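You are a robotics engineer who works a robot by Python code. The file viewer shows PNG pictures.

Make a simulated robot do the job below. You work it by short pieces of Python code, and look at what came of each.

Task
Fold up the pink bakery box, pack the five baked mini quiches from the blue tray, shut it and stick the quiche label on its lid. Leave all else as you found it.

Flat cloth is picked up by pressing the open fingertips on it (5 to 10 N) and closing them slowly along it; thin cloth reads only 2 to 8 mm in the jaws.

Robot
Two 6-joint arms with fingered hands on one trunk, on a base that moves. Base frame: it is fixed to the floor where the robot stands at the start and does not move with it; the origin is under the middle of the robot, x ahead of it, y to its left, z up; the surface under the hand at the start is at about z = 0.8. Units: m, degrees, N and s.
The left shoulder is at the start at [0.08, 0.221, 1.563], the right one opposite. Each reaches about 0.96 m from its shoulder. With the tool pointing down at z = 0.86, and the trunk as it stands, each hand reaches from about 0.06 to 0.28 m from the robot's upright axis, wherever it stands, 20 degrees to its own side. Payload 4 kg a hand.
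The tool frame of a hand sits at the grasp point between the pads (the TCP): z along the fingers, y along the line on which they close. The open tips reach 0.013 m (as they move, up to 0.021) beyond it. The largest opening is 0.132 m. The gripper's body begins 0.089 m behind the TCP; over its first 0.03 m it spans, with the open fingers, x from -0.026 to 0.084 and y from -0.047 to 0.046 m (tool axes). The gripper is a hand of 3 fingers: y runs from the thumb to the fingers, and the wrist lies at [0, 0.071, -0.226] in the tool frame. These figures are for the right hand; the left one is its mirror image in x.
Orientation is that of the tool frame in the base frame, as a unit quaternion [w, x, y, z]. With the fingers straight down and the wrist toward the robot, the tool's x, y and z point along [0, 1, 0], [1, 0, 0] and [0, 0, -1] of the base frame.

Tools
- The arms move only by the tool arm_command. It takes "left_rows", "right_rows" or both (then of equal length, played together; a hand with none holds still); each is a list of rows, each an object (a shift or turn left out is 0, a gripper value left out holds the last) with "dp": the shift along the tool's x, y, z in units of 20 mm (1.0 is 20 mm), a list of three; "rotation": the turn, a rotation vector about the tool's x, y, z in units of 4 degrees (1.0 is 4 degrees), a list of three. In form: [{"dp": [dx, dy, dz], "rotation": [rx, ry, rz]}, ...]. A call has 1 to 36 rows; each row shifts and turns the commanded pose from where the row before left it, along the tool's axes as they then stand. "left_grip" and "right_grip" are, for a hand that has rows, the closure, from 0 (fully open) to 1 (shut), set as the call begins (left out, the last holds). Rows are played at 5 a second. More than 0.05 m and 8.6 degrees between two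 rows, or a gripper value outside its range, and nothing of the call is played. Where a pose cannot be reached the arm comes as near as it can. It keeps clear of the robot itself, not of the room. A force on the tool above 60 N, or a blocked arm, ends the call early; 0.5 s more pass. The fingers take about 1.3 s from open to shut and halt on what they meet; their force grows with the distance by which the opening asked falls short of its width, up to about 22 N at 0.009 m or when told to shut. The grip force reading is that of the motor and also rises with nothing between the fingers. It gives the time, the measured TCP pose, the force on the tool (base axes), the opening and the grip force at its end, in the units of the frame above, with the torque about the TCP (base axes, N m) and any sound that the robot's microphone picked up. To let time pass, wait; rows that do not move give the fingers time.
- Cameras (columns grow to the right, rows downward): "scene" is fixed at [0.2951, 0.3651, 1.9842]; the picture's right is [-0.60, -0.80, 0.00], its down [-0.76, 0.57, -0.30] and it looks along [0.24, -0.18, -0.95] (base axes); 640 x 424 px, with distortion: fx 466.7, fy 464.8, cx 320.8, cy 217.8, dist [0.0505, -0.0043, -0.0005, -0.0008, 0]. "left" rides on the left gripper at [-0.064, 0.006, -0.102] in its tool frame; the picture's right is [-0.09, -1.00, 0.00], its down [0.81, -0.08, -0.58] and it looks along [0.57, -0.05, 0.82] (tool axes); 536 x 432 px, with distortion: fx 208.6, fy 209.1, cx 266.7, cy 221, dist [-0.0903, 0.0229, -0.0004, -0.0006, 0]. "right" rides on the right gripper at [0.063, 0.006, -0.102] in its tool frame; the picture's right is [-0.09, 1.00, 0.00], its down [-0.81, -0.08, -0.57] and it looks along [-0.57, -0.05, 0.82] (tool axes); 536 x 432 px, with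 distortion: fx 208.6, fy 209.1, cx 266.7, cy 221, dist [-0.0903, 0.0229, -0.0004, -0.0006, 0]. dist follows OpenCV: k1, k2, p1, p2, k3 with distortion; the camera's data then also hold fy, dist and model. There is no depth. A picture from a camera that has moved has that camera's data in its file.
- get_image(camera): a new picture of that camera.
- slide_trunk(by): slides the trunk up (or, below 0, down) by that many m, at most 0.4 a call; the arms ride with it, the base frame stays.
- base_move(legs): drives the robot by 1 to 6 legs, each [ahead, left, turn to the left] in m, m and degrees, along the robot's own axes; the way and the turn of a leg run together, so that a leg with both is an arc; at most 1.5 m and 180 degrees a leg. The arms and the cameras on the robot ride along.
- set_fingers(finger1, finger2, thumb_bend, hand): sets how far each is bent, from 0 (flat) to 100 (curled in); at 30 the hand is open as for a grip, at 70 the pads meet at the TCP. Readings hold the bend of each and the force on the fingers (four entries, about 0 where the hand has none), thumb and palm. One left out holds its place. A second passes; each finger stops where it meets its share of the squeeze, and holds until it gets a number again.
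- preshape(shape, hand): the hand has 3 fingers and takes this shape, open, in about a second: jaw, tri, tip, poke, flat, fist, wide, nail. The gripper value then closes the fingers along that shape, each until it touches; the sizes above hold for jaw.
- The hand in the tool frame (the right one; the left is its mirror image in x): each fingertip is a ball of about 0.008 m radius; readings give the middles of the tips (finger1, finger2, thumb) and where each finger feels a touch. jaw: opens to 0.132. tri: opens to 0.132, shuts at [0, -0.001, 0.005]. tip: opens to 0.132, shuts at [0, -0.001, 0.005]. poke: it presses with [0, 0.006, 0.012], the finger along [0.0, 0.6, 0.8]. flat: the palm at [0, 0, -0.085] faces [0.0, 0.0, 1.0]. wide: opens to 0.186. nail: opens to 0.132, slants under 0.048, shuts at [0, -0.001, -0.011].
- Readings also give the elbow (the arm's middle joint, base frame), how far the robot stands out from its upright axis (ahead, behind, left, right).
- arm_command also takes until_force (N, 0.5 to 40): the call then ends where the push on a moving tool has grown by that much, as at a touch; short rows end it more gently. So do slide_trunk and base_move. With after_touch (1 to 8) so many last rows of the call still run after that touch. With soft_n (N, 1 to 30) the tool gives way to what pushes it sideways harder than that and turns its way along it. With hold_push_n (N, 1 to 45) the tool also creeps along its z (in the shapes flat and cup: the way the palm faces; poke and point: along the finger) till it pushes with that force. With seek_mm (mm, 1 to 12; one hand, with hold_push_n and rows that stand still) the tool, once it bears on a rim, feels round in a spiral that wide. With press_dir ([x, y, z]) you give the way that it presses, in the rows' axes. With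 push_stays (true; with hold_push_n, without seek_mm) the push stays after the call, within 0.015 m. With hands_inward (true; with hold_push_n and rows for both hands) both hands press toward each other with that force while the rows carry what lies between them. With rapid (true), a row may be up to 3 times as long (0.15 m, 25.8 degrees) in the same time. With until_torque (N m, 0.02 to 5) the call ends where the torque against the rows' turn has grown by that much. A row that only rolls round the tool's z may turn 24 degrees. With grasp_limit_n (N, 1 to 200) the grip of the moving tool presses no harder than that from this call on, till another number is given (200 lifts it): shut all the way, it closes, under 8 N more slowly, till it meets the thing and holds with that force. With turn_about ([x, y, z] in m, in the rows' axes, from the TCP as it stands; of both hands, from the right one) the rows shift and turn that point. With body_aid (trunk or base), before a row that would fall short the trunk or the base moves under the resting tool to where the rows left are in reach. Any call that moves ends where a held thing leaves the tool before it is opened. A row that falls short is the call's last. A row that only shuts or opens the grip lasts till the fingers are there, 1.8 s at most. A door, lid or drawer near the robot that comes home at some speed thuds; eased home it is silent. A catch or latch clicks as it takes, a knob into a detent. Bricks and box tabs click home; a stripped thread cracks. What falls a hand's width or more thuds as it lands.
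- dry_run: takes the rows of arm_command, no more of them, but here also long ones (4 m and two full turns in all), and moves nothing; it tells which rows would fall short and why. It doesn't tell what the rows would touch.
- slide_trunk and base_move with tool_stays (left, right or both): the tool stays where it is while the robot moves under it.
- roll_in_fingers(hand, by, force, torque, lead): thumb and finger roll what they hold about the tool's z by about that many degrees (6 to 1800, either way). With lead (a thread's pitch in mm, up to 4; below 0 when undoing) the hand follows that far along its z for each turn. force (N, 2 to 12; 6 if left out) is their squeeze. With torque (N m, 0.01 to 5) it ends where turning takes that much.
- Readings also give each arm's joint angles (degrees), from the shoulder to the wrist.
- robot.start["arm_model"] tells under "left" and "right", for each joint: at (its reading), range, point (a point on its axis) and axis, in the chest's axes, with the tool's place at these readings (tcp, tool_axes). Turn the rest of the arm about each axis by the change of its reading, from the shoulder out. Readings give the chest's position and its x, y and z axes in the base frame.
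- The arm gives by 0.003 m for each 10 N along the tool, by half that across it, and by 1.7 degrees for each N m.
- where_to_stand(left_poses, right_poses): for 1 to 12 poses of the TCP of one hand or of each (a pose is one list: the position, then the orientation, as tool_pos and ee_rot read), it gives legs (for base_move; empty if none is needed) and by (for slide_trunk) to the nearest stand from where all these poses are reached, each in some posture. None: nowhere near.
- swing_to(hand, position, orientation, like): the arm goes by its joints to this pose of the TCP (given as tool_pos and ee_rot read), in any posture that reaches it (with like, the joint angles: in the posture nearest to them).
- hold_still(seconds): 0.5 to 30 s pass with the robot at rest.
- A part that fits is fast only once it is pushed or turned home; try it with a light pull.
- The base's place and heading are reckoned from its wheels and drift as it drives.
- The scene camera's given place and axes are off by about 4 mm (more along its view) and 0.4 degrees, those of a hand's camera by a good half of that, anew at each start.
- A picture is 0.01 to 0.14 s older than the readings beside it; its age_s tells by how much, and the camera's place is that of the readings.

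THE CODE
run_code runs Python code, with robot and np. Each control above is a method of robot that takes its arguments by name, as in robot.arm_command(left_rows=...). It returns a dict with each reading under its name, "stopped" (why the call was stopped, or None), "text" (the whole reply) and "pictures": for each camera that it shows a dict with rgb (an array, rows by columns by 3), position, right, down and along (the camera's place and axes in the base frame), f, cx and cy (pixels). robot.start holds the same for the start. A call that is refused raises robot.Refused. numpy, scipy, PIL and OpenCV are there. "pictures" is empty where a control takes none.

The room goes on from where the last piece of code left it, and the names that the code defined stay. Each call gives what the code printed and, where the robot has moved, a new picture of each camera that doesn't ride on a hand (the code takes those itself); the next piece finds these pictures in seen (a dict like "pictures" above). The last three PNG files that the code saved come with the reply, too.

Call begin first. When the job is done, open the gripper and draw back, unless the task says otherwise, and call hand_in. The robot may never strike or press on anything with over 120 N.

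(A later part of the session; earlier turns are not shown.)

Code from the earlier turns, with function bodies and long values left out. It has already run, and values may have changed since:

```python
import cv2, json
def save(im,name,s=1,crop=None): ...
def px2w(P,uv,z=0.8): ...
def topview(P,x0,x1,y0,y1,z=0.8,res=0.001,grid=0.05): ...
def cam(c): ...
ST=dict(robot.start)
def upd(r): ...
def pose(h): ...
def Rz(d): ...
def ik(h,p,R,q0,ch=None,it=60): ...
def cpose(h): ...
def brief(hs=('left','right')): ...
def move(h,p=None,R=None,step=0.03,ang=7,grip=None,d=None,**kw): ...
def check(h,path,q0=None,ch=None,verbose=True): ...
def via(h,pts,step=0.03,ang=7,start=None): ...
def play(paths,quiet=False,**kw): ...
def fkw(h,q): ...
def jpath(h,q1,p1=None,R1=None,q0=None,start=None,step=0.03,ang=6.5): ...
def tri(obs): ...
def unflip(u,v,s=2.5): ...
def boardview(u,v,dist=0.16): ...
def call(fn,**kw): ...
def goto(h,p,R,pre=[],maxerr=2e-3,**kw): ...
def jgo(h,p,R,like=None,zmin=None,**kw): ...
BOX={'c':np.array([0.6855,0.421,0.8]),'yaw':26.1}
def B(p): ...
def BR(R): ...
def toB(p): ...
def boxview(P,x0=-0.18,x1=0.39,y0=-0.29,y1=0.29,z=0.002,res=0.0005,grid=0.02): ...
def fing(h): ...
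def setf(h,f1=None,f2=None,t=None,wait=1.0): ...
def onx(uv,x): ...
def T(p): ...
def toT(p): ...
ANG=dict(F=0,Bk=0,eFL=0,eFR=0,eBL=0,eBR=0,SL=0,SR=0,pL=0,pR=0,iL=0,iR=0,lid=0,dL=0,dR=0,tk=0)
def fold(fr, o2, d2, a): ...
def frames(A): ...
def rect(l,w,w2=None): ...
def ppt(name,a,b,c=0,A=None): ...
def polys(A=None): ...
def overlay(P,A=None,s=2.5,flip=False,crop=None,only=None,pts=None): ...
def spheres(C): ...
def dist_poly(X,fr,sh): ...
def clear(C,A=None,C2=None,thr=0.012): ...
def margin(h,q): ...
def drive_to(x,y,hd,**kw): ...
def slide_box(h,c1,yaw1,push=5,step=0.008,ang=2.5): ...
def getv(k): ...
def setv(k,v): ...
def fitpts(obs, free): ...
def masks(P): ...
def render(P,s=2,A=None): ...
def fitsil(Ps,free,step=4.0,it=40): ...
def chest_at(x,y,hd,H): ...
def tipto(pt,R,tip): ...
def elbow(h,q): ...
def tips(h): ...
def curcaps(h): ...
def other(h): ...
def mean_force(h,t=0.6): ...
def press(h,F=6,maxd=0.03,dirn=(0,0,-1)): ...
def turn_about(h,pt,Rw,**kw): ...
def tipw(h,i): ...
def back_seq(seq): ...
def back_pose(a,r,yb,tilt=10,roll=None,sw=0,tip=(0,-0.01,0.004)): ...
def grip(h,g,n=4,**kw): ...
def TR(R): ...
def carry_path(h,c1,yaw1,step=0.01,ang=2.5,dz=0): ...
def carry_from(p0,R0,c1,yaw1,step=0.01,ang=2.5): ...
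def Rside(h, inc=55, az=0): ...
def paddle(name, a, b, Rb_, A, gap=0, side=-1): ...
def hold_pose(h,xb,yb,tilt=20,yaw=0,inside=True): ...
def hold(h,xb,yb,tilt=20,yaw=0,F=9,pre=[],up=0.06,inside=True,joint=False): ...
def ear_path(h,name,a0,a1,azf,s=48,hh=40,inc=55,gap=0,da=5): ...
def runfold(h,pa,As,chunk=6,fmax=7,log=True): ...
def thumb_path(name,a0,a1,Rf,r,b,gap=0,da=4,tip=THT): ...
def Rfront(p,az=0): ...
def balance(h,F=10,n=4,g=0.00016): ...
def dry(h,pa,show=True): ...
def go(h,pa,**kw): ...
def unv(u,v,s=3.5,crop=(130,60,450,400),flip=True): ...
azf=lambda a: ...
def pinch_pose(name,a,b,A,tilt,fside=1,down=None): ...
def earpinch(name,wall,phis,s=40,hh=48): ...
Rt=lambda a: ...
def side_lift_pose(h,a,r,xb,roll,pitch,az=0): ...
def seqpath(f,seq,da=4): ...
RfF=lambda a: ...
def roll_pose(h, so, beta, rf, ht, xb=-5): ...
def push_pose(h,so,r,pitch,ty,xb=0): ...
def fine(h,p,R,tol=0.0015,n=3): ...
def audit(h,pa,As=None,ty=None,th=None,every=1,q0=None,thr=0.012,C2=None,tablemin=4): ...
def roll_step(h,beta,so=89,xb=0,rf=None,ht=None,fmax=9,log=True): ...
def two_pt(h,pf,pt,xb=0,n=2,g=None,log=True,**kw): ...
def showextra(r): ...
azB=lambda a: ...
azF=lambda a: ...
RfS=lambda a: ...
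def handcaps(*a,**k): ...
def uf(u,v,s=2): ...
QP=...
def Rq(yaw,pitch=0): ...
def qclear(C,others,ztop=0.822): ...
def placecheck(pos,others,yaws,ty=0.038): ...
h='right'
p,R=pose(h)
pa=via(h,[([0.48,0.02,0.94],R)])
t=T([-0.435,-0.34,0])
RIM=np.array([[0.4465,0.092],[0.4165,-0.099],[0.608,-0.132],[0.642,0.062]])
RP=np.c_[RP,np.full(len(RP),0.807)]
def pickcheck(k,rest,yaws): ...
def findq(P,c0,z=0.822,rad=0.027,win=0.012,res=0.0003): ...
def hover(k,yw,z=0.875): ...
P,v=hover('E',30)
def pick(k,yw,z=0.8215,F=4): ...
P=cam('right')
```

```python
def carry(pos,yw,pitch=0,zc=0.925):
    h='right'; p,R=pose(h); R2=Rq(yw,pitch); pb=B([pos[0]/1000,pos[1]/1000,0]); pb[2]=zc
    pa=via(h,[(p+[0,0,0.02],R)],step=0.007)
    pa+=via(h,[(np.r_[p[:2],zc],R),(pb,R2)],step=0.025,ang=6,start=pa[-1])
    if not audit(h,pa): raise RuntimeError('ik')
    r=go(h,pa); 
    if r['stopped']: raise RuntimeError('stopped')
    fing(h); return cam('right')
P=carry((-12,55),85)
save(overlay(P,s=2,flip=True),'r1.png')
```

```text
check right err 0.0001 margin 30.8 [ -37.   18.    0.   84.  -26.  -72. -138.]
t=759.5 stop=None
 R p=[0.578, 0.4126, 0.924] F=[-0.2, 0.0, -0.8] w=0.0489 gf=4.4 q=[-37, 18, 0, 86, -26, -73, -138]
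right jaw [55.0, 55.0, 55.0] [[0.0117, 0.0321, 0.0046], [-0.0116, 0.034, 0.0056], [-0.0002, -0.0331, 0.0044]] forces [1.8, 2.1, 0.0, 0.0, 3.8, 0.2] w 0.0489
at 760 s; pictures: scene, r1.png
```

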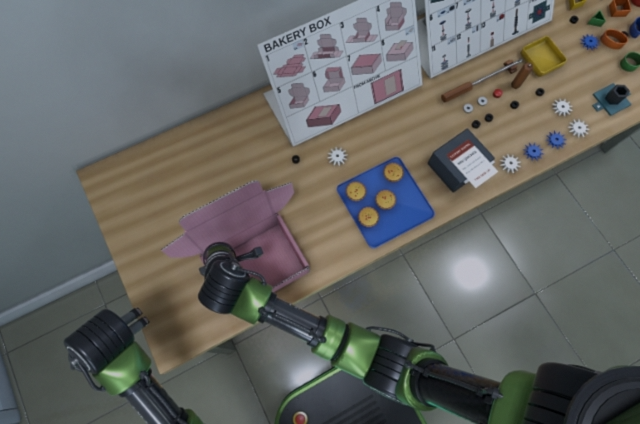

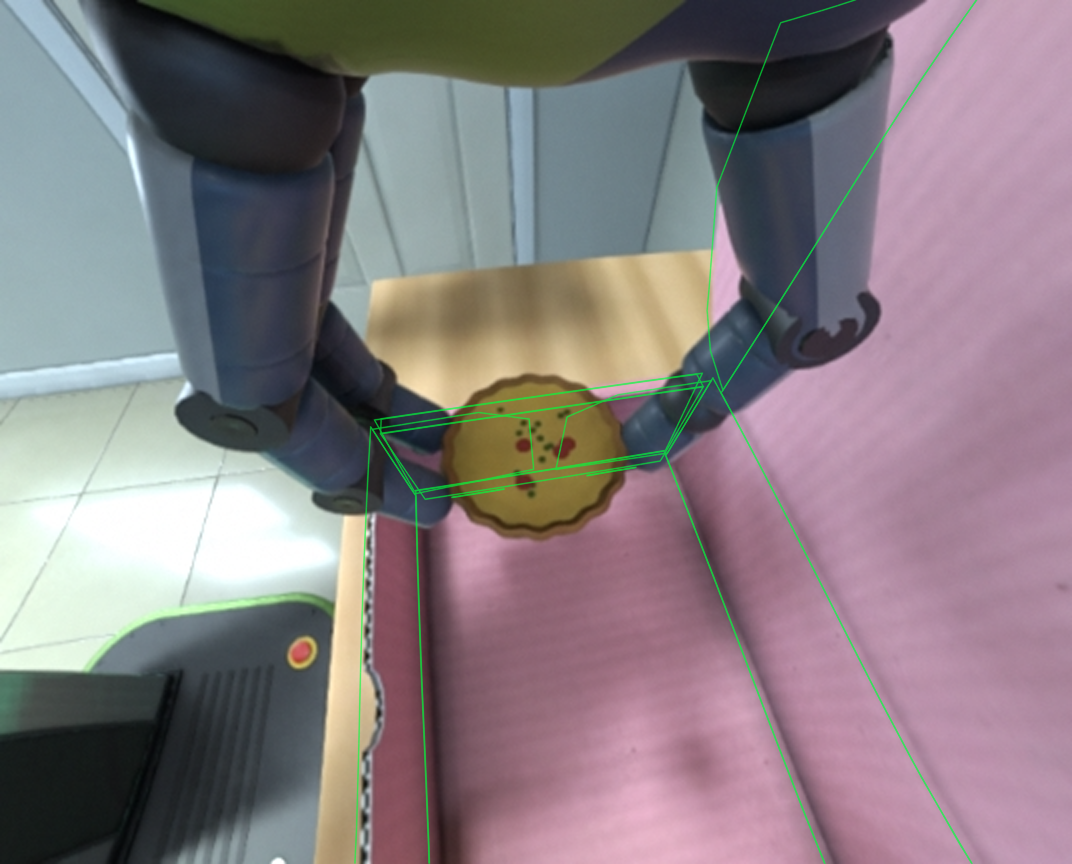

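```python
for nm,uv,z in (('Ftop',(368,530),0.874),('Ftop',(366,850),0.874),('notchA',(368,668),0.874),('notchB',(367,748),0.874),('Fbase',(430,540),0.803),('Fbase',(443,850),0.803),('Bbase',(690,485),0.803),('Bbase',(838,850),0.803),('Ltop',(610,400),0.874)):
    print(nm,np.round(toB(px2w(P,[uf(*uv)],z)[0])*1000,1))
```

```text
Ftop [-78.3  58.   74. ]
Ftop [-76.6 -34.3  74. ]
notchA [-77.   10.5  74. ]
notchB [-76.9 -11.2  74. ]
Fbase [-69.1  77.3   3. ]
Fbase [-70.8 -51.9   3. ]
Bbase [83.7 83.3  3. ]
Bbase [ 83.6 -80.7   3. ]
Ltop [ 28.9 101.7  74. ]
at 760 s; pictures: none, as the robot has not moved
```

```python
BOX['c']=B([0.0068,0,0]); ANG['F']=86
def place(pos,yw,pitch=0,g=0.53,zt=0.8205):
    h='right'; R=Rq(yw,pitch); pb=B([pos[0]/1000,pos[1]/1000,0])
    at=lambda z:np.r_[pb[:2],z]
    play({h:via(h,[(at(0.905),R)],step=0.015)},quiet=True); fine(h,at(0.905),R)
    pa=via(h,[(at(0.838),R)],step=0.01); audit(h,pa)
    r=play({h:pa},until_force=3,quiet=True)
    if r['stopped']: brief([h]); raise RuntimeError('touched early')
    fine(h,at(0.838),R)
    r=play({h:via(h,[(at(zt),R)],step=0.002)},until_force=1.5)
    print('B',np.round(toB(pose(h)[0])*1000,1))
    grip(h,g,n=5)
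    if ST['right_width']<0.058: grip(h,g,n=6)
    p,_=pose(h)
    r=play({h:via(h,[(p+[0,0,0.03],R)],step=0.008)+via(h,[(at(0.925),R)],step=0.02,start=(p+[0,0,0.03],R))})
    return cam(h)
P=place((-12,57),85)
save(overlay(P,s=2,flip=True),'r1.png')
```

```text
fine err [0.3 0.3 0.1]
check right err 0.0002 margin 36.4 [ -37.   20.    0.   68.  -29.  -59. -131.]
 fine err [0.8 0.9 0.4]
t=767.6 stop=None
 R p=[0.5856, 0.4124, 0.8217] F=[-0.6, 0.0, 0.1] w=0.0489 gf=4.0 q=[-37, 19, 0, 66, -30, -56, -129]
B [-13.3  56.2  21.7]
t=769.5 stop=None
 R p=[0.5857, 0.4122, 0.8212] F=[0.8, 0.7, 0.3] w=0.0615 gf=0.0 q=[-37, 19, 0, 66, -30, -56, -129]
right jaw [51.0, 52.0, 51.0] [[0.0121, 0.0388, 0.0051], [-0.0117, 0.0388, 0.0052], [0.0003, -0.0401, 0.0039]] forces [0.0, 0.1, 0.0, 0.0, 0.0, 0.0] w 0.0615
t=771.6 stop=None
 R p=[0.5861, 0.4123, 0.9232] F=[-0.1, -0.6, -0.3] w=0.0615 gf=0.1 q=[-37, 18, 0, 84, -27, -72, -138]
at 772 s; pictures: scene, r1.png
```

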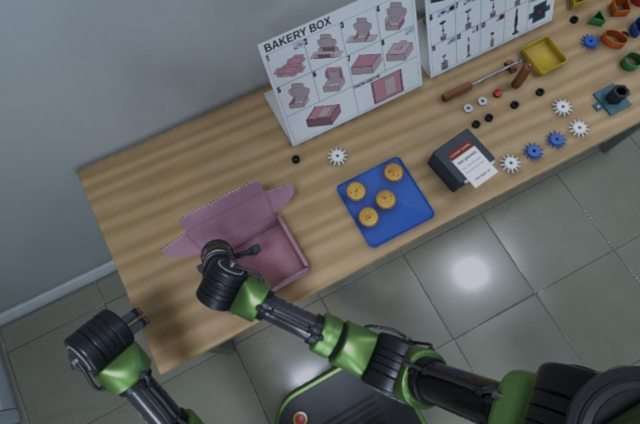

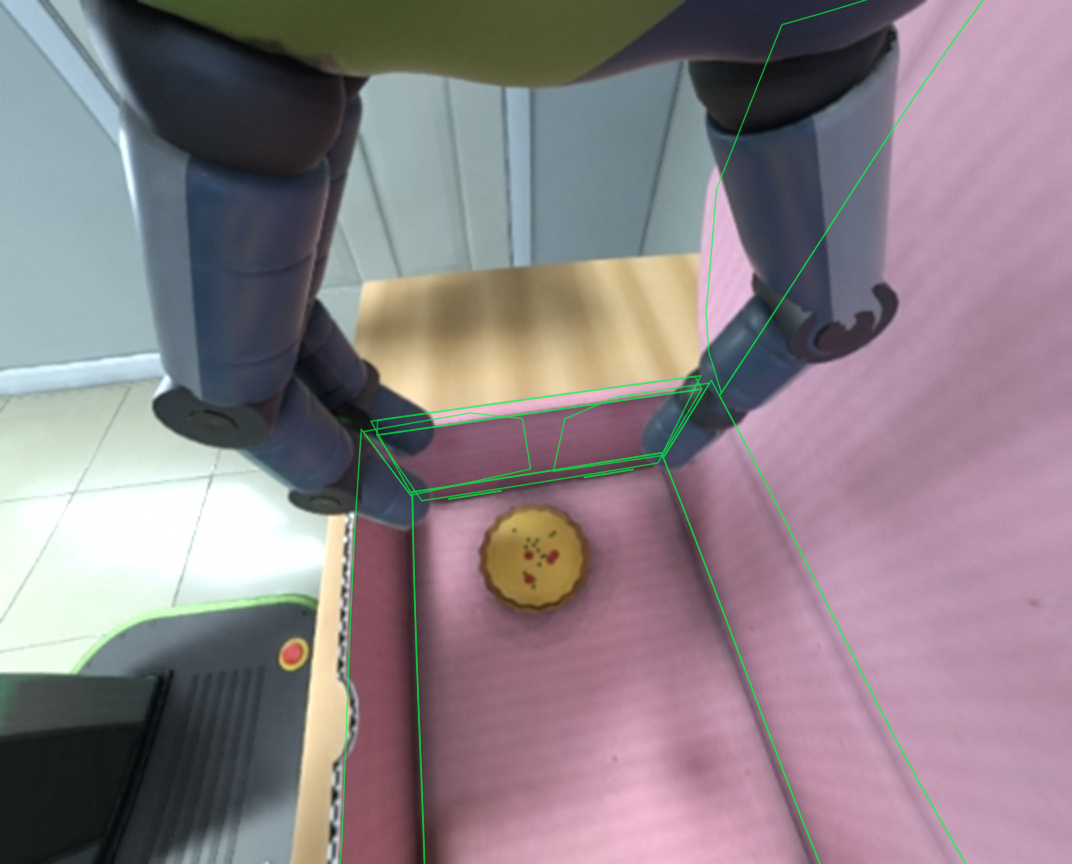

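```python
P,v=hover('C',7); save(v,'t1.png',1.5)
pick('C',7)
if not 0.046<ST['right_width']<0.054: raise RuntimeError('grasp')
carry((-12,-1),85)
P=place((-12,-1),85)
save(overlay(P,s=2,flip=True),'r1.png')
```

```text
check right err 0.0000 margin 27.2 [   9.   15.    0.   81.  -38.  -84. -107.]
t=775.4 stop=None
 R p=[0.5264, -0.0181, 0.8777] F=[-0.4, 1.4, -0.7] w=0.0649 gf=0.0 q=[9, 14, 0, 83, -38, -85, -108]
 fine err [ 0.6 -0.6  0.9]
C [ 0.528 -0.02 ] -> [ 0.528 -0.018] score 0.232
 fine err [-0.6  0.4  0.5]
  !! stopped in row 5 (right hand): the force on the tool changed by as much as was asked; the commanded pose now lies on the row's line, as far along as the tool got
t=780.1 stop=stopped in row 5 (right hand): the force on the tool changed by as much as was asked; the commanded pose now lies on the row's line, as far along as the tool got
 R p=[0.5267, -0.0205, 0.8349] F=[0.2, 0.4, 0.2] w=0.0650 gf=0.0 q=[9, 14, 0, 75, -38, -79, -103]
Traceback (most recent call last):
  File "code108", line 2, in <module>
    pick('C',7)
    ~~~~^^^^^^^
  File "code104", line 5, in pick
    if r['stopped']: raise RuntimeError('touched')
                     ^^^^^^^^^^^^^^^^^^^^^^^^^^^^^
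RuntimeError: touched
at 780 s; pictures: scene, t1.png
```

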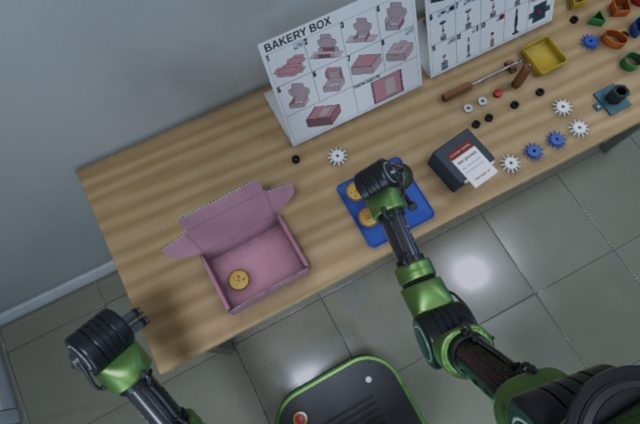

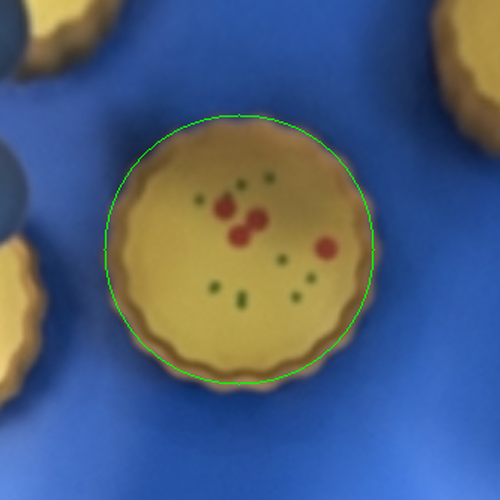

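```python
P0=cam('right'); save(np.ascontiguousarray(P0['rgb'][::-1,::-1]),'r0.png',2)
move('right',d=[0,0,0.04],step=0.01)
P=cam('right'); save(np.ascontiguousarray(P['rgb'][::-1,::-1]),'r1.png',2)
pickcheck('D','ABC',(-45,-40,-35,-30,-25,60,70))
```

```text
t=781.3 stop=None
 R p=[0.5256, -0.0201, 0.8735] F=[0.1, -0.3, -0.8] w=0.0651 gf=0.0 q=[9, 14, 0, 83, -38, -84, -107]
D -45 quiche 15 rim 1 0.000 [   3.   22.    0.   62.  -31. -110.  -53.]
D -40 quiche 18 rim 1 0.000 [   3.   21.    0.   64.  -33. -108.  -57.]
D -35 quiche 16 rim 2 0.000 [   2.   20.    0.   65.  -35. -105.  -62.]
D -30 quiche 13 rim 1 0.000 [   2.   19.    0.   66.  -36. -103.  -66.]
D -25 quiche 9 rim 0 0.000 [   2.   18.    0.   68.  -37. -101.  -70.]
D 60 quiche 9 rim 1 0.000 [   6.    3.    0.   87.  -18.  -54. -152.]
D 70 quiche 5 rim 4 0.000 [   8.    2.    0.   88.   -9.  -51. -166.]
at 781 s; pictures: scene, r0.png, r1.png
```

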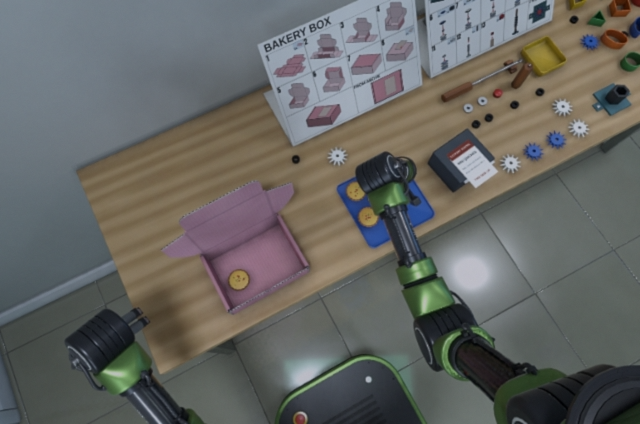

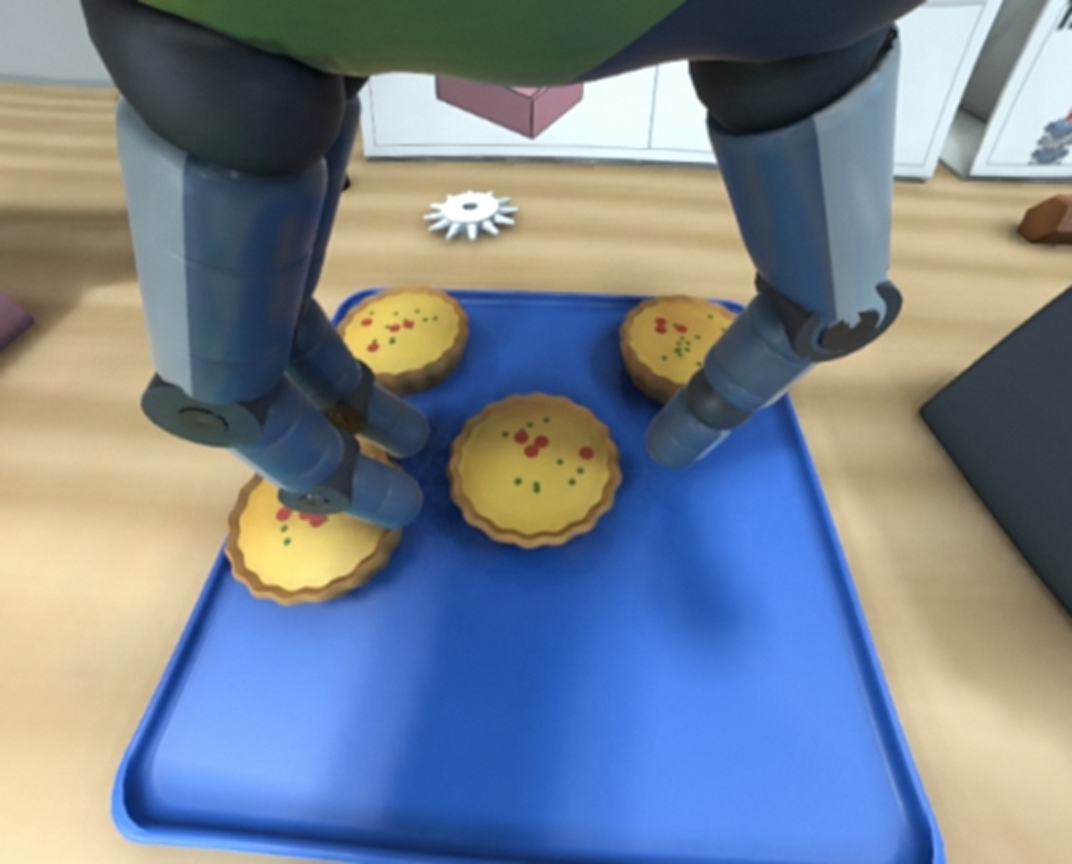

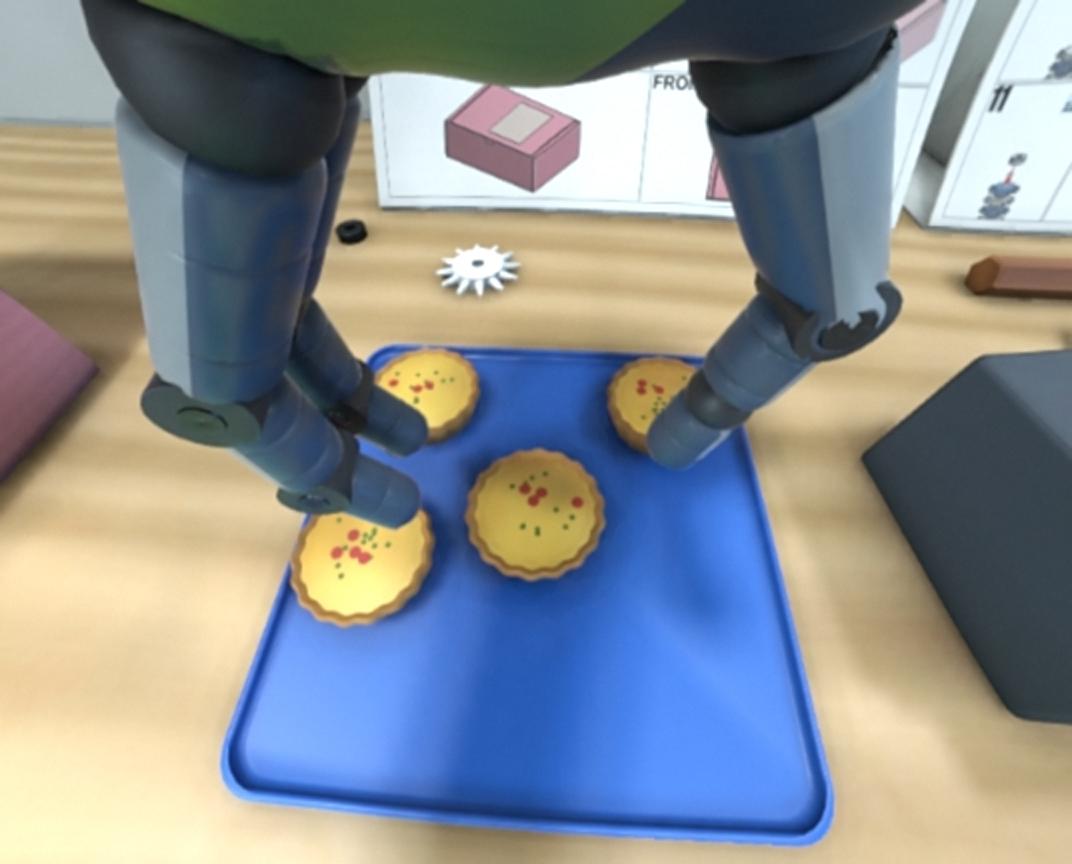

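```python
LEFT=set('ABCD')
QP['C']=np.array([0.5272,-0.0188])
def hover(k,yw,z=0.868):
    h='right'; R=Rq(yw); p=np.r_[QP[k],z]
    qc=qclear(handcaps(h,np.r_[QP[k],0.821],R,0.041),[QP[o] for o in LEFT if o!=k]); print('neighbour gap %.0f mm'%(qc*1000))
    if qc<0.005: raise RuntimeError('neighbour')
    pa=via(h,[(p+[0,0,0.03],Rq(max(yw,0))),(p,R)]); 
    if not audit(h,pa): raise RuntimeError('ik')
    go(h,pa,right_grip=0.5,grasp_limit_n=200); fine(h,p,R)
    P=cam('right'); c,s,v=findq(P,QP[k],rad=0.0277); print(k,QP[k],'->',c,'score %.3f'%s); QP[k]=c
    return P,v
def carry(pos,yw,pitch=0,zc=0.925,yw0=0):
    h='right'; p,R=pose(h); R2=Rq(yw,pitch); pb=B([pos[0]/1000,pos[1]/1000,0]); pb[2]=zc
    pa=via(h,[(p+[0,0,0.028],R)],step=0.007)
    pa+=via(h,[(np.r_[p[:2],zc],Rq(max(yw0,5))),(pb,R2)],step=0.025,ang=6,start=pa[-1])
    if not audit(h,pa): raise RuntimeError('ik')
    r=go(h,pa); 
    if r['stopped']: raise RuntimeError('stopped')
    fing(h); return cam('right')
P,v=hover('D',-30); save(v,'t1.png',1.5)
pick('D',-30)
if not 0.046<ST['right_width']<0.054: raise RuntimeError('grasp')
LEFT.discard('D')
carry((-12,-1),85)
P=place((-12,-1),85)
save(overlay(P,s=2,flip=True),'r1.png')
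```

```text
neighbour gap 13 mm
check right err 0.0000 margin 5.2 [   2.   18.    0.   76.  -38. -110.  -71.]
t=783.8 stop=None
 R p=[0.5191, 0.0486, 0.868] F=[0.6, 0.8, -1.0] w=0.0651 gf=0.1 q=[2, 17, 0, 77, -38, -110, -71]
 fine err [-1.3 -0.6 -0.8]
D [0.518 0.047] -> [0.5195 0.0485] score 0.214
 fine err [-1.1  0.4 -0.2]
t=788.7 stop=None
 R p=[0.5205, 0.0485, 0.8229] F=[-0.6, -0.1, 0.1] w=0.0651 gf=0.0 q=[2, 18, 0, 68, -36, -104, -66]
t=791.6 stop=None
 R p=[0.5205, 0.0485, 0.8229] F=[0.1, 0.3, 0.1] w=0.0478 gf=4.1 q=[2, 18, 0, 68, -36, -104, -66]
right jaw [55.0, 55.0, 56.0] [[0.0121, 0.0322, 0.0052], [-0.0121, 0.0313, 0.0052], [-0.0001, -0.0328, 0.0043]] forces [2.1, 2.3, 0.0, 0.1, 4.2, 0.0] w 0.0478
check right err 0.0001 margin 7.6 [ -31.   14.    0.   90.  -23.  -71. -144.]
t=797.1 stop=None
 R p=[0.5797, 0.3588, 0.9212] F=[1.1, 0.3, -0.9] w=0.0478 gf=3.9 q=[-32, 14, 0, 90, -24, -71, -144]
right jaw [55.0, 55.0, 56.0] [[0.0124, 0.032, 0.0045], [-0.0121, 0.0313, 0.0052], [-0.0001, -0.0328, 0.0043]] forces [1.9, 2.1, 0.0, 0.0, 4.0, 0.1] w 0.0478
 fine err [ 0.6 -1.3 -0.2]
check right err 0.0002 margin 29.2 [ -31.   14.    0.   76.  -26.  -58. -138.]
 fine err [-0.9  0.3 -0.1]
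t=805.6 stop=None
 R p=[0.5782, 0.3552, 0.8212] F=[0.5, -0.5, -0.5] w=0.0478 gf=4.2 q=[-31, 14, 0, 74, -26, -56, -137]
B [-13.2  -1.5  21.2]
t=807.5 stop=None
 R p=[0.5781, 0.3551, 0.8212] F=[-0.4, -1.8, 0.0] w=0.0612 gf=0.0 q=[-31, 14, 0, 74, -26, -56, -137]
right jaw [51.0, 51.0, 51.0] [[0.012, 0.039, 0.0057], [-0.0122, 0.0387, 0.0051], [0.0, -0.0405, 0.004]] forces [0.1, 0.0, 0.1, 0.0, 0.1, 0.1] w 0.0612
t=809.6 stop=None
 R p=[0.5804, 0.3566, 0.9242] F=[-0.6, 0.5, 0.3] w=0.0612 gf=0.0 q=[-31, 14, 0, 91, -22, -71, -144]
at 810 s; pictures: scene, t1.png, r1.png
```

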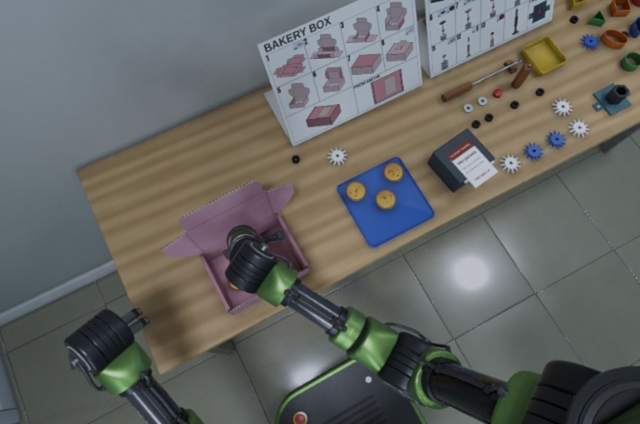

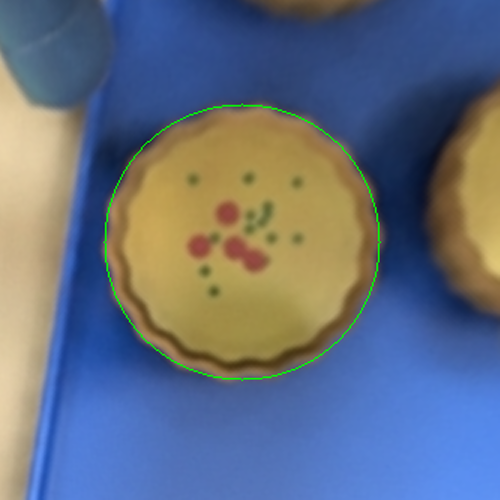

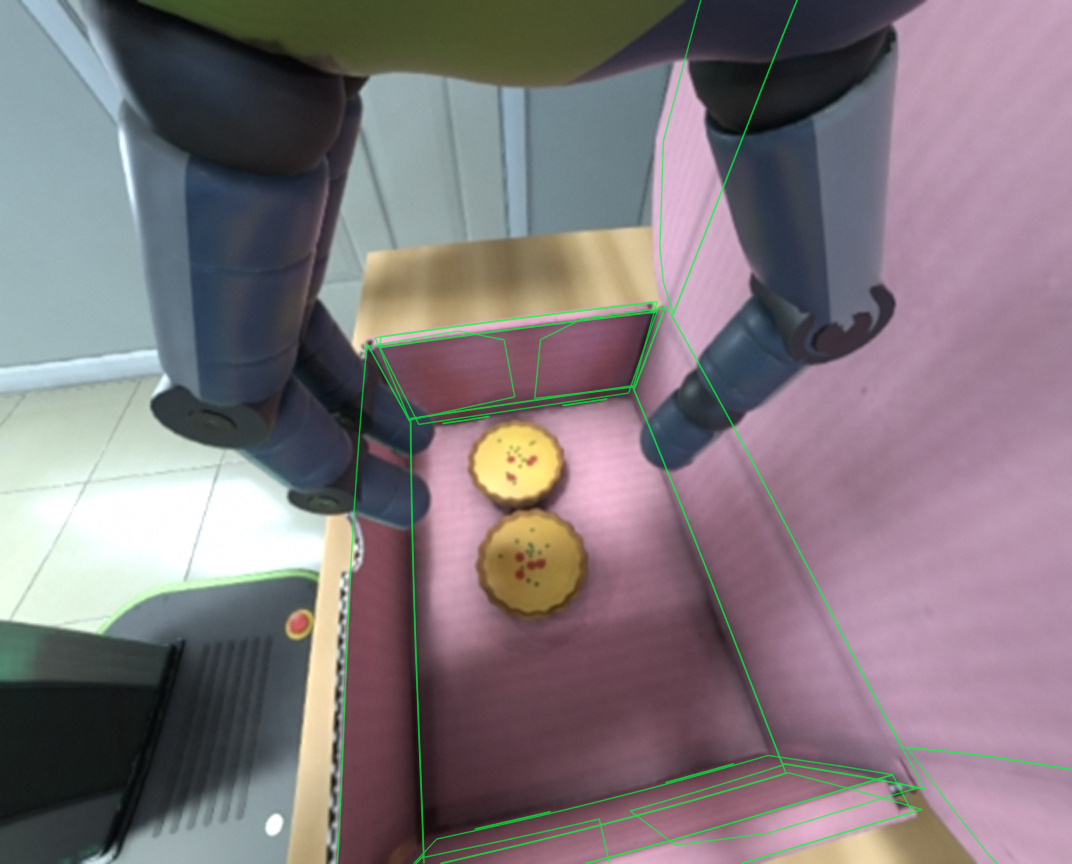

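```python
P,v=hover('C',7); save(v,'t1.png',1.5)
pick('C',7)
if not 0.046<ST['right_width']<0.054: raise RuntimeError('grasp')
LEFT.discard('C')
carry((-12,-60),85)
P=place((-12,-60),85)
save(overlay(P,s=2,flip=True),'r1.png')
INB=[]
for g in [(-13,57),(-13,-1),(-13,-60)]:
    c,s,v=findq(P,B([g[0]/1000,g[1]/1000,0])[:2],rad=0.0275,win=0.006); INB.append(toB(np.r_[c,0.8])[:2]*1000); print(INB[-1],s)
```

```text
neighbour gap 20 mm
check right err 0.0000 margin 27.9 [   9.   14.    0.   80.  -38.  -83. -106.]
t=813.1 stop=None
 R p=[0.5255, -0.0179, 0.8704] F=[0.1, -0.7, -0.8] w=0.0650 gf=0.0 q=[9, 14, 0, 82, -38, -84, -106]
 fine err [ 0.5 -0.7 -0.4]
C [ 0.5272 -0.0188] -> [ 0.5277 -0.0183] score 0.237
 fine err [-0.9 -0.3  1.1]
t=817.7 stop=None
 R p=[0.5264, -0.0194, 0.8203] F=[-0.6, -0.4, 0.4] w=0.0650 gf=0.1 q=[9, 14, 0, 73, -39, -77, -101]
t=820.7 stop=None
 R p=[0.5264, -0.0196, 0.8201] F=[-0.3, 0.0, -0.1] w=0.0444 gf=3.3 q=[9, 14, 0, 73, -39, -77, -101]
right jaw [57.0, 55.0, 57.0] [[0.0122, 0.0296, 0.0061], [-0.0119, 0.0323, 0.0055], [0.0003, -0.0311, 0.0041]] forces [1.6, 3.4, 0.0, 0.1, 4.9, 0.0] w 0.0444
Traceback (most recent call last):
  File "code111", line 3, in <module>
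    if not 0.046<ST['right_width']<0.054: raise RuntimeError('grasp')
                                          ^^^^^^^^^^^^^^^^^^^^^^^^^^^
RuntimeError: grasp
at 821 s; pictures: scene, t1.png
```

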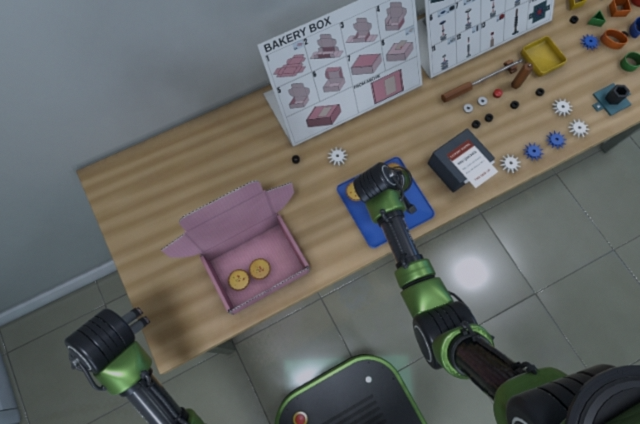

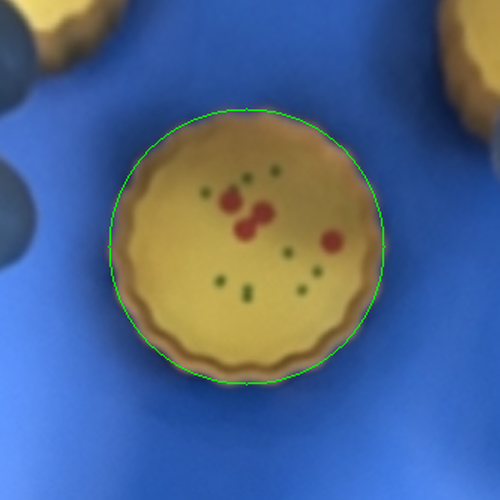

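```python
upd(robot.hold_still(seconds=0.6)); fing('right')
P=cam('right'); save(np.ascontiguousarray(P['rgb'][::-1,::-1]),'r1.png',2)
```

```text
right jaw [57.0, 55.0, 57.0] [[0.0122, 0.0296, 0.0061], [-0.0119, 0.0323, 0.0055], [0.0003, -0.0311, 0.0041]] forces [1.6, 3.4, 0.0, 0.0, 4.9, 0.0] w 0.0444
at 821 s; pictures: scene, r1.png
```

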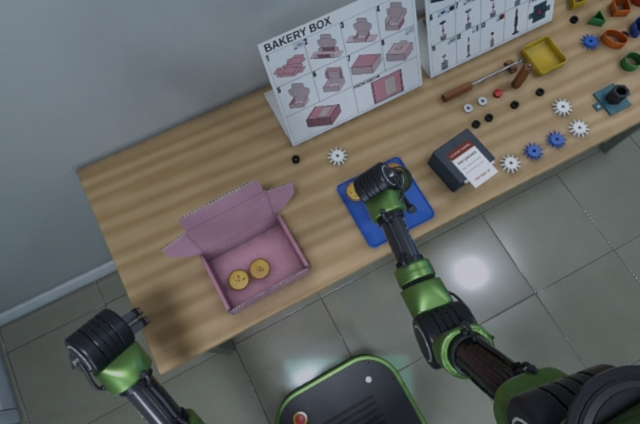

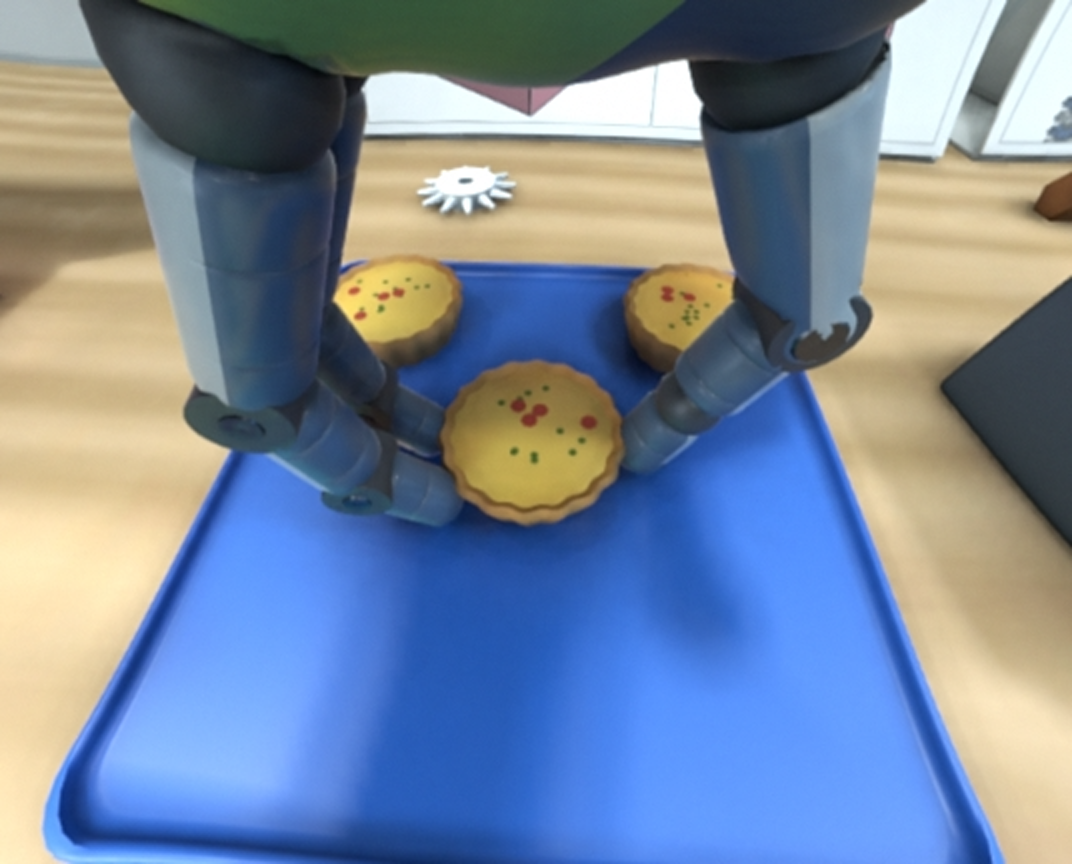

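```python
def inhand(P):
    p,R=pose('right'); c,s,v=findq(P,p[:2],rad=0.0277,win=0.008); o=R.T@(np.r_[c,0.822]-p); print('in hand',np.round(o*1000,1),s); return o
def comp(pos,yw,o,pitch=0):
    d=BR(np.eye(3)).T@Rq(yw,pitch)@o; return (pos[0]-d[0]*1000,pos[1]-d[1]*1000)
o=inhand(P); zg=pose('right')[0][2]
LEFT.discard('C')
pos=comp((-13,-60.5),85,o); print(pos)
carry(pos,85)
P=place(pos,85,zt=zg-0.002)
save(overlay(P,s=2,flip=True),'r1.png')
INB=[]
for g in [(-13,57),(-13,-1),(-13,-60)]:
    c,s,v=findq(P,B([g[0]/1000,g[1]/1000,0])[:2],rad=0.0275,win=0.006); INB.append(toB(np.r_[c,0.8])[:2]*1000); print(INB[-1],s)
```

```text
in hand [-2.   0.  -1.9] 0.20587629
(np.float64(-13.158367047469314), np.float64(-62.49372011031535))
check right err 0.0001 margin 20.6 [ -24.   10.    0.   96.  -19.  -70. -151.]
t=827.0 stop=None
 R p=[0.5726, 0.2962, 0.926] F=[-0.4, 0.3, 0.2] w=0.0442 gf=4.1 q=[-24, 10, 0, 96, -18, -71, -151]
right jaw [57.0, 55.0, 57.0] [[0.012, 0.0287, 0.0048], [-0.0119, 0.0323, 0.0055], [0.0003, -0.0311, 0.0041]] forces [1.5, 3.2, 0.0, 0.0, 4.7, 0.0] w 0.0442
 fine err [-0.7 -1.2 -0.6]
check right err 0.0002 margin 22.4 [ -24.   10.    0.   81.  -21.  -57. -146.]
 fine err [ 0.4  1.2 -0.3]
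t=834.3 stop=None
 R p=[0.5697, 0.2953, 0.8185] F=[-0.7, -0.4, 1.4] w=0.0442 gf=3.9 q=[-24, 10, 0, 79, -22, -54, -144]
B [-13.8 -61.9  18.5]
t=836.3 stop=None
 R p=[0.5698, 0.2951, 0.818] F=[0.6, -0.5, -0.1] w=0.0618 gf=0.0 q=[-24, 10, 0, 79, -22, -54, -144]
right jaw [52.0, 51.0, 52.0] [[0.0116, 0.0389, 0.0045], [-0.0121, 0.0395, 0.0049], [-0.0002, -0.0396, 0.004]] forces [0.1, 0.0, 0.0, 0.0, 0.0, 0.0] w 0.0618
t=838.5 stop=None
 R p=[0.569, 0.2905, 0.9253] F=[-1.1, -0.9, -0.9] w=0.0618 gf=0.0 q=[-24, 9, 0, 97, -18, -70, -152]
[-14.0329  53.3349] 0.07209713
[-15.4553  -5.3556] 0.072764106
[-14.4224 -60.6905] 0.07222315
at 838 s; pictures: scene, r1.png
```

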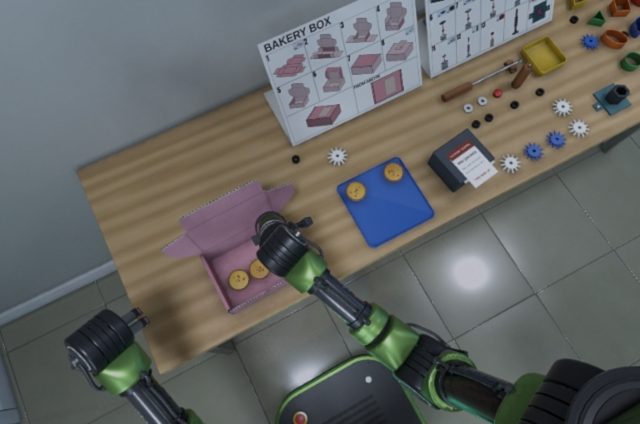

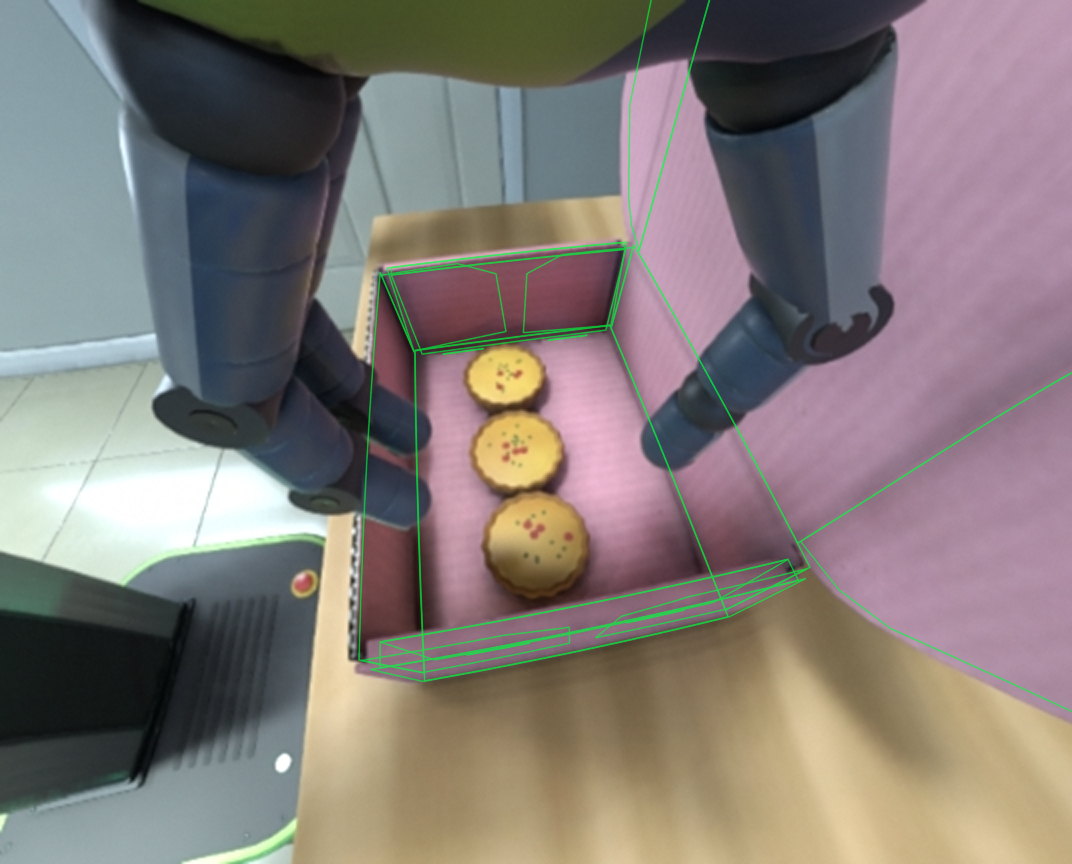

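```python
BOX['c']=B([-0.0012,0,0])
INB=[(-13,56),(-13.5,-2.5),(-13,-60)]
def placecheck(pos,others,yps,ty=0.038):
    for yw,pt in yps:
        p=B([pos[0]/1000,pos[1]/1000,0.021]); R=Rq(yw,pt)
        m=999;w=None
        for dz in (0,0.02,0.05,0.09):
            C=handcaps('right',p+[0,0,dz],R,ty); c=clear(C,thr=0.05); c={k:v for k,v in c.items() if k not in('base','table')}
            k=min(c,key=lambda k:c[k][1]) if c else None
            if k and c[k][1]<m: m=c[k][1]; w=(k,c[k][0])
        qc=qclear(handcaps('right',p,R,ty),[B([o[0]/1000,o[1]/1000,0]) for o in others])
        q,e=ik('right',p,R,[0,20,0,80,-20,-100,-100-yw]); q2,e2=ik('right',p+[0,0,0.1],R,q)
        print(pos,'yaw',yw,pt,'wall',m,w,'quiche %.0f'%(qc*1000),'ik %.3f %.3f'%(e,e2),np.round(q),np.round(q2))
placecheck((42,37),INB,[(0,8),(-10,8),(8,8),(0,12)])
placecheck((42,-38),INB+[(42,37)],[(0,8),(-10,8),(8,8),(0,12)])
```

```text
(42, 37) yaw 0 8 wall 6 ('iL', 'f2a') quiche 12 ik 0.014 0.000 [-35.  45.   0.  22. -36. -87. -45.] [ -35.   38.    0.   51.  -38. -105.  -58.]
(42, 37) yaw -10 8 wall 4 ('iL', 'f1a') quiche 13 ik 0.024 0.000 [-35.  46.   0.  22. -32. -93. -38.] [ -35.   42.    0.   44.  -35. -109.  -48.]
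(42, 37) yaw 8 8 wall 6 ('iL', 'f2a') quiche 7 ik 0.002 0.689 [-35.  50.   0.  11. -40. -78. -47.] [ -30.   70.    0.   12.  -47. -110.  172.]
(42, 37) yaw 0 12 wall 7 ('pL', 'f2a') quiche 12 ik 0.002 0.797 [-36.  49.   0.  12. -39. -81. -38.] [ -33.   66.    0.   22.  -72. -115.  169.]
(42, -38) yaw 0 8 wall 6 ('iR', 'tha') quiche 3 ik 0.000 0.000 [-29.  35.   0.  39. -38. -90. -54.] [ -29.   30.    0.   65.  -40. -106.  -67.]
(42, -38) yaw -10 8 wall 7 ('iR', 'tha') quiche -0 ik 0.000 0.000 [-29.  40.   0.  31. -35. -92. -44.] [ -29.   33.    0.   60.  -38. -110.  -58.]
(42, -38) yaw 8 8 wall 5 ('iR', 'tha') quiche 1 ik 0.000 0.000 [-29.  32.   0.  45. -40. -86. -61.] [ -29.   28.    0.   68.  -41. -101.  -74.]
(42, -38) yaw 0 12 wall 5 ('iR', 'tha') quiche 3 ik 0.000 0.000 [-29.  32.   0.  45. -40. -89. -52.] [ -29.   28.    0.   68.  -41. -104.  -65.]
at 838 s; pictures: none, as the robot has not moved
```

```python
h='right'
pa=via(h,[(np.r_[QP['A'],0.93],Rq(15,10))]); print(audit(h,pa)); go(h,pa)
r=call('slide_trunk',by=-0.03)
placecheck((42,37),INB,[(0,10)]); placecheck((42,-38),INB+[(42,37)],[(0,10)])
def hover(k,yw,pt=0,z=0.868):
    h='right'; R=Rq(yw,pt); p=np.r_[QP[k],z]
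    qc=qclear(handcaps(h,np.r_[QP[k],0.821],R,0.041),[QP[o] for o in LEFT if o!=k]); print('neighbour gap %.0f mm'%(qc*1000))
    if qc<0.005: raise RuntimeError('neighbour')
    pa=via(h,[(p+[0,0,0.03],R),(p,R)]); 
    if not audit(h,pa): raise RuntimeError('ik')
    go(h,pa,right_grip=0.5,grasp_limit_n=200); fine(h,p,R)
    P=cam('right'); c,s,v=findq(P,QP[k],rad=0.0277); print(k,QP[k],'->',c,'score %.3f'%s); QP[k]=c
    return P,v
def pick(k,yw,pt=0,z=0.8215,F=4):
    h='right'; R=Rq(yw,pt); p=np.r_[QP[k],z]-R[:,1]*0.0005-np.r_[R[:2,2],0]*0.0045
    play({h:via(h,[(p+[0,0,0.022],R)],step=0.015)},quiet=True); fine(h,p+[0,0,0.022],R)
    r=play({h:via(h,[(p,R)],step=0.004)},until_force=2)
    if r['stopped']: raise RuntimeError('touched')
    r=grip(h,0.8,n=12,grasp_limit_n=F)
    return r
P,v=hover('A',30,10); save(v,'t1.png',1.5)
pick('A',30,10,z=0.8225)
P=cam('right'); save(np.ascontiguousarray(P['rgb'][::-1,::-1]),'r1.png',2); o=inhand(P); zg=pose(h)[0][2]
```

```text
check right err 0.0000 margin 24.6 [   3.   16.    0.   87.  -35.  -81. -107.]
True
t=841.9 stop=None
 R p=[0.5955, 0.0318, 0.9263] F=[-0.3, 0.7, -0.2] w=0.0618 gf=0.0 q=[3, 16, 0, 88, -34, -82, -108]
t=843.1 stop=None
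 L p=[0.5928, 0.6428, 0.9746] F=[0.0, 0.8, -0.1] w=0.0365 gf=0.1 q=[7, 6, 0, 115, -30, -106, -94]
 R p=[0.5954, 0.0333, 0.8968] F=[0.0, 0.1, -0.7] w=0.0618 gf=0.0 q=[3, 16, 0, 88, -35, -82, -108]
 base [0.0303, 0.4222, -8.4] chest [0.0338, 0.4229, 1.4269]
(42, 37) yaw 0 10 wall 7 ('pL', 'f2a') quiche 12 ik 0.000 0.000 [-35.  42.   0.  32. -37. -92. -47.] [ -36.   36.    0.   59.  -40. -109.  -61.]
(42, -38) yaw 0 10 wall 5 ('iR', 'tha') quiche 3 ik 0.000 0.000 [-29.  31.   0.  52. -39. -95. -58.] [ -29.   29.    0.   72.  -42. -109.  -69.]
neighbour gap 45 mm
check right err 0.0000 margin 36.5 [   5.   14.    0.   86.  -28.  -69. -120.]
t=844.4 stop=None
 R p=[0.5984, 0.0266, 0.8677] F=[0.8, -0.4, -0.9] w=0.0661 gf=0.1 q=[6, 14, 0, 86, -28, -69, -120]
 fine err [0.5 0.5 0.2]
A [0.594 0.028] -> [0.594 0.029] score 0.219
 fine err [-0.1  0.3 -0.1]
t=849.7 stop=None
 R p=[0.5927, 0.0271, 0.8222] F=[0.2, 0.3, -0.7] w=0.0661 gf=0.0 q=[6, 13, 0, 79, -29, -63, -116]
t=852.6 stop=None
 R p=[0.5929, 0.0272, 0.8222] F=[-1.1, -0.3, -0.5] w=0.0479 gf=3.8 q=[6, 13, 0, 79, -29, -63, -116]
right jaw [56.0, 54.0, 56.0] [[0.0114, 0.0314, 0.0055], [-0.0121, 0.0335, 0.0054], [0.0003, -0.0321, 0.0047]] forces [1.9, 2.4, 0.1, 0.0, 4.3, 0.1] w 0.0479
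in hand [-0.5  2.5  0.3] 0.17220147
at 853 s; pictures: scene, t1.png, r1.png
```

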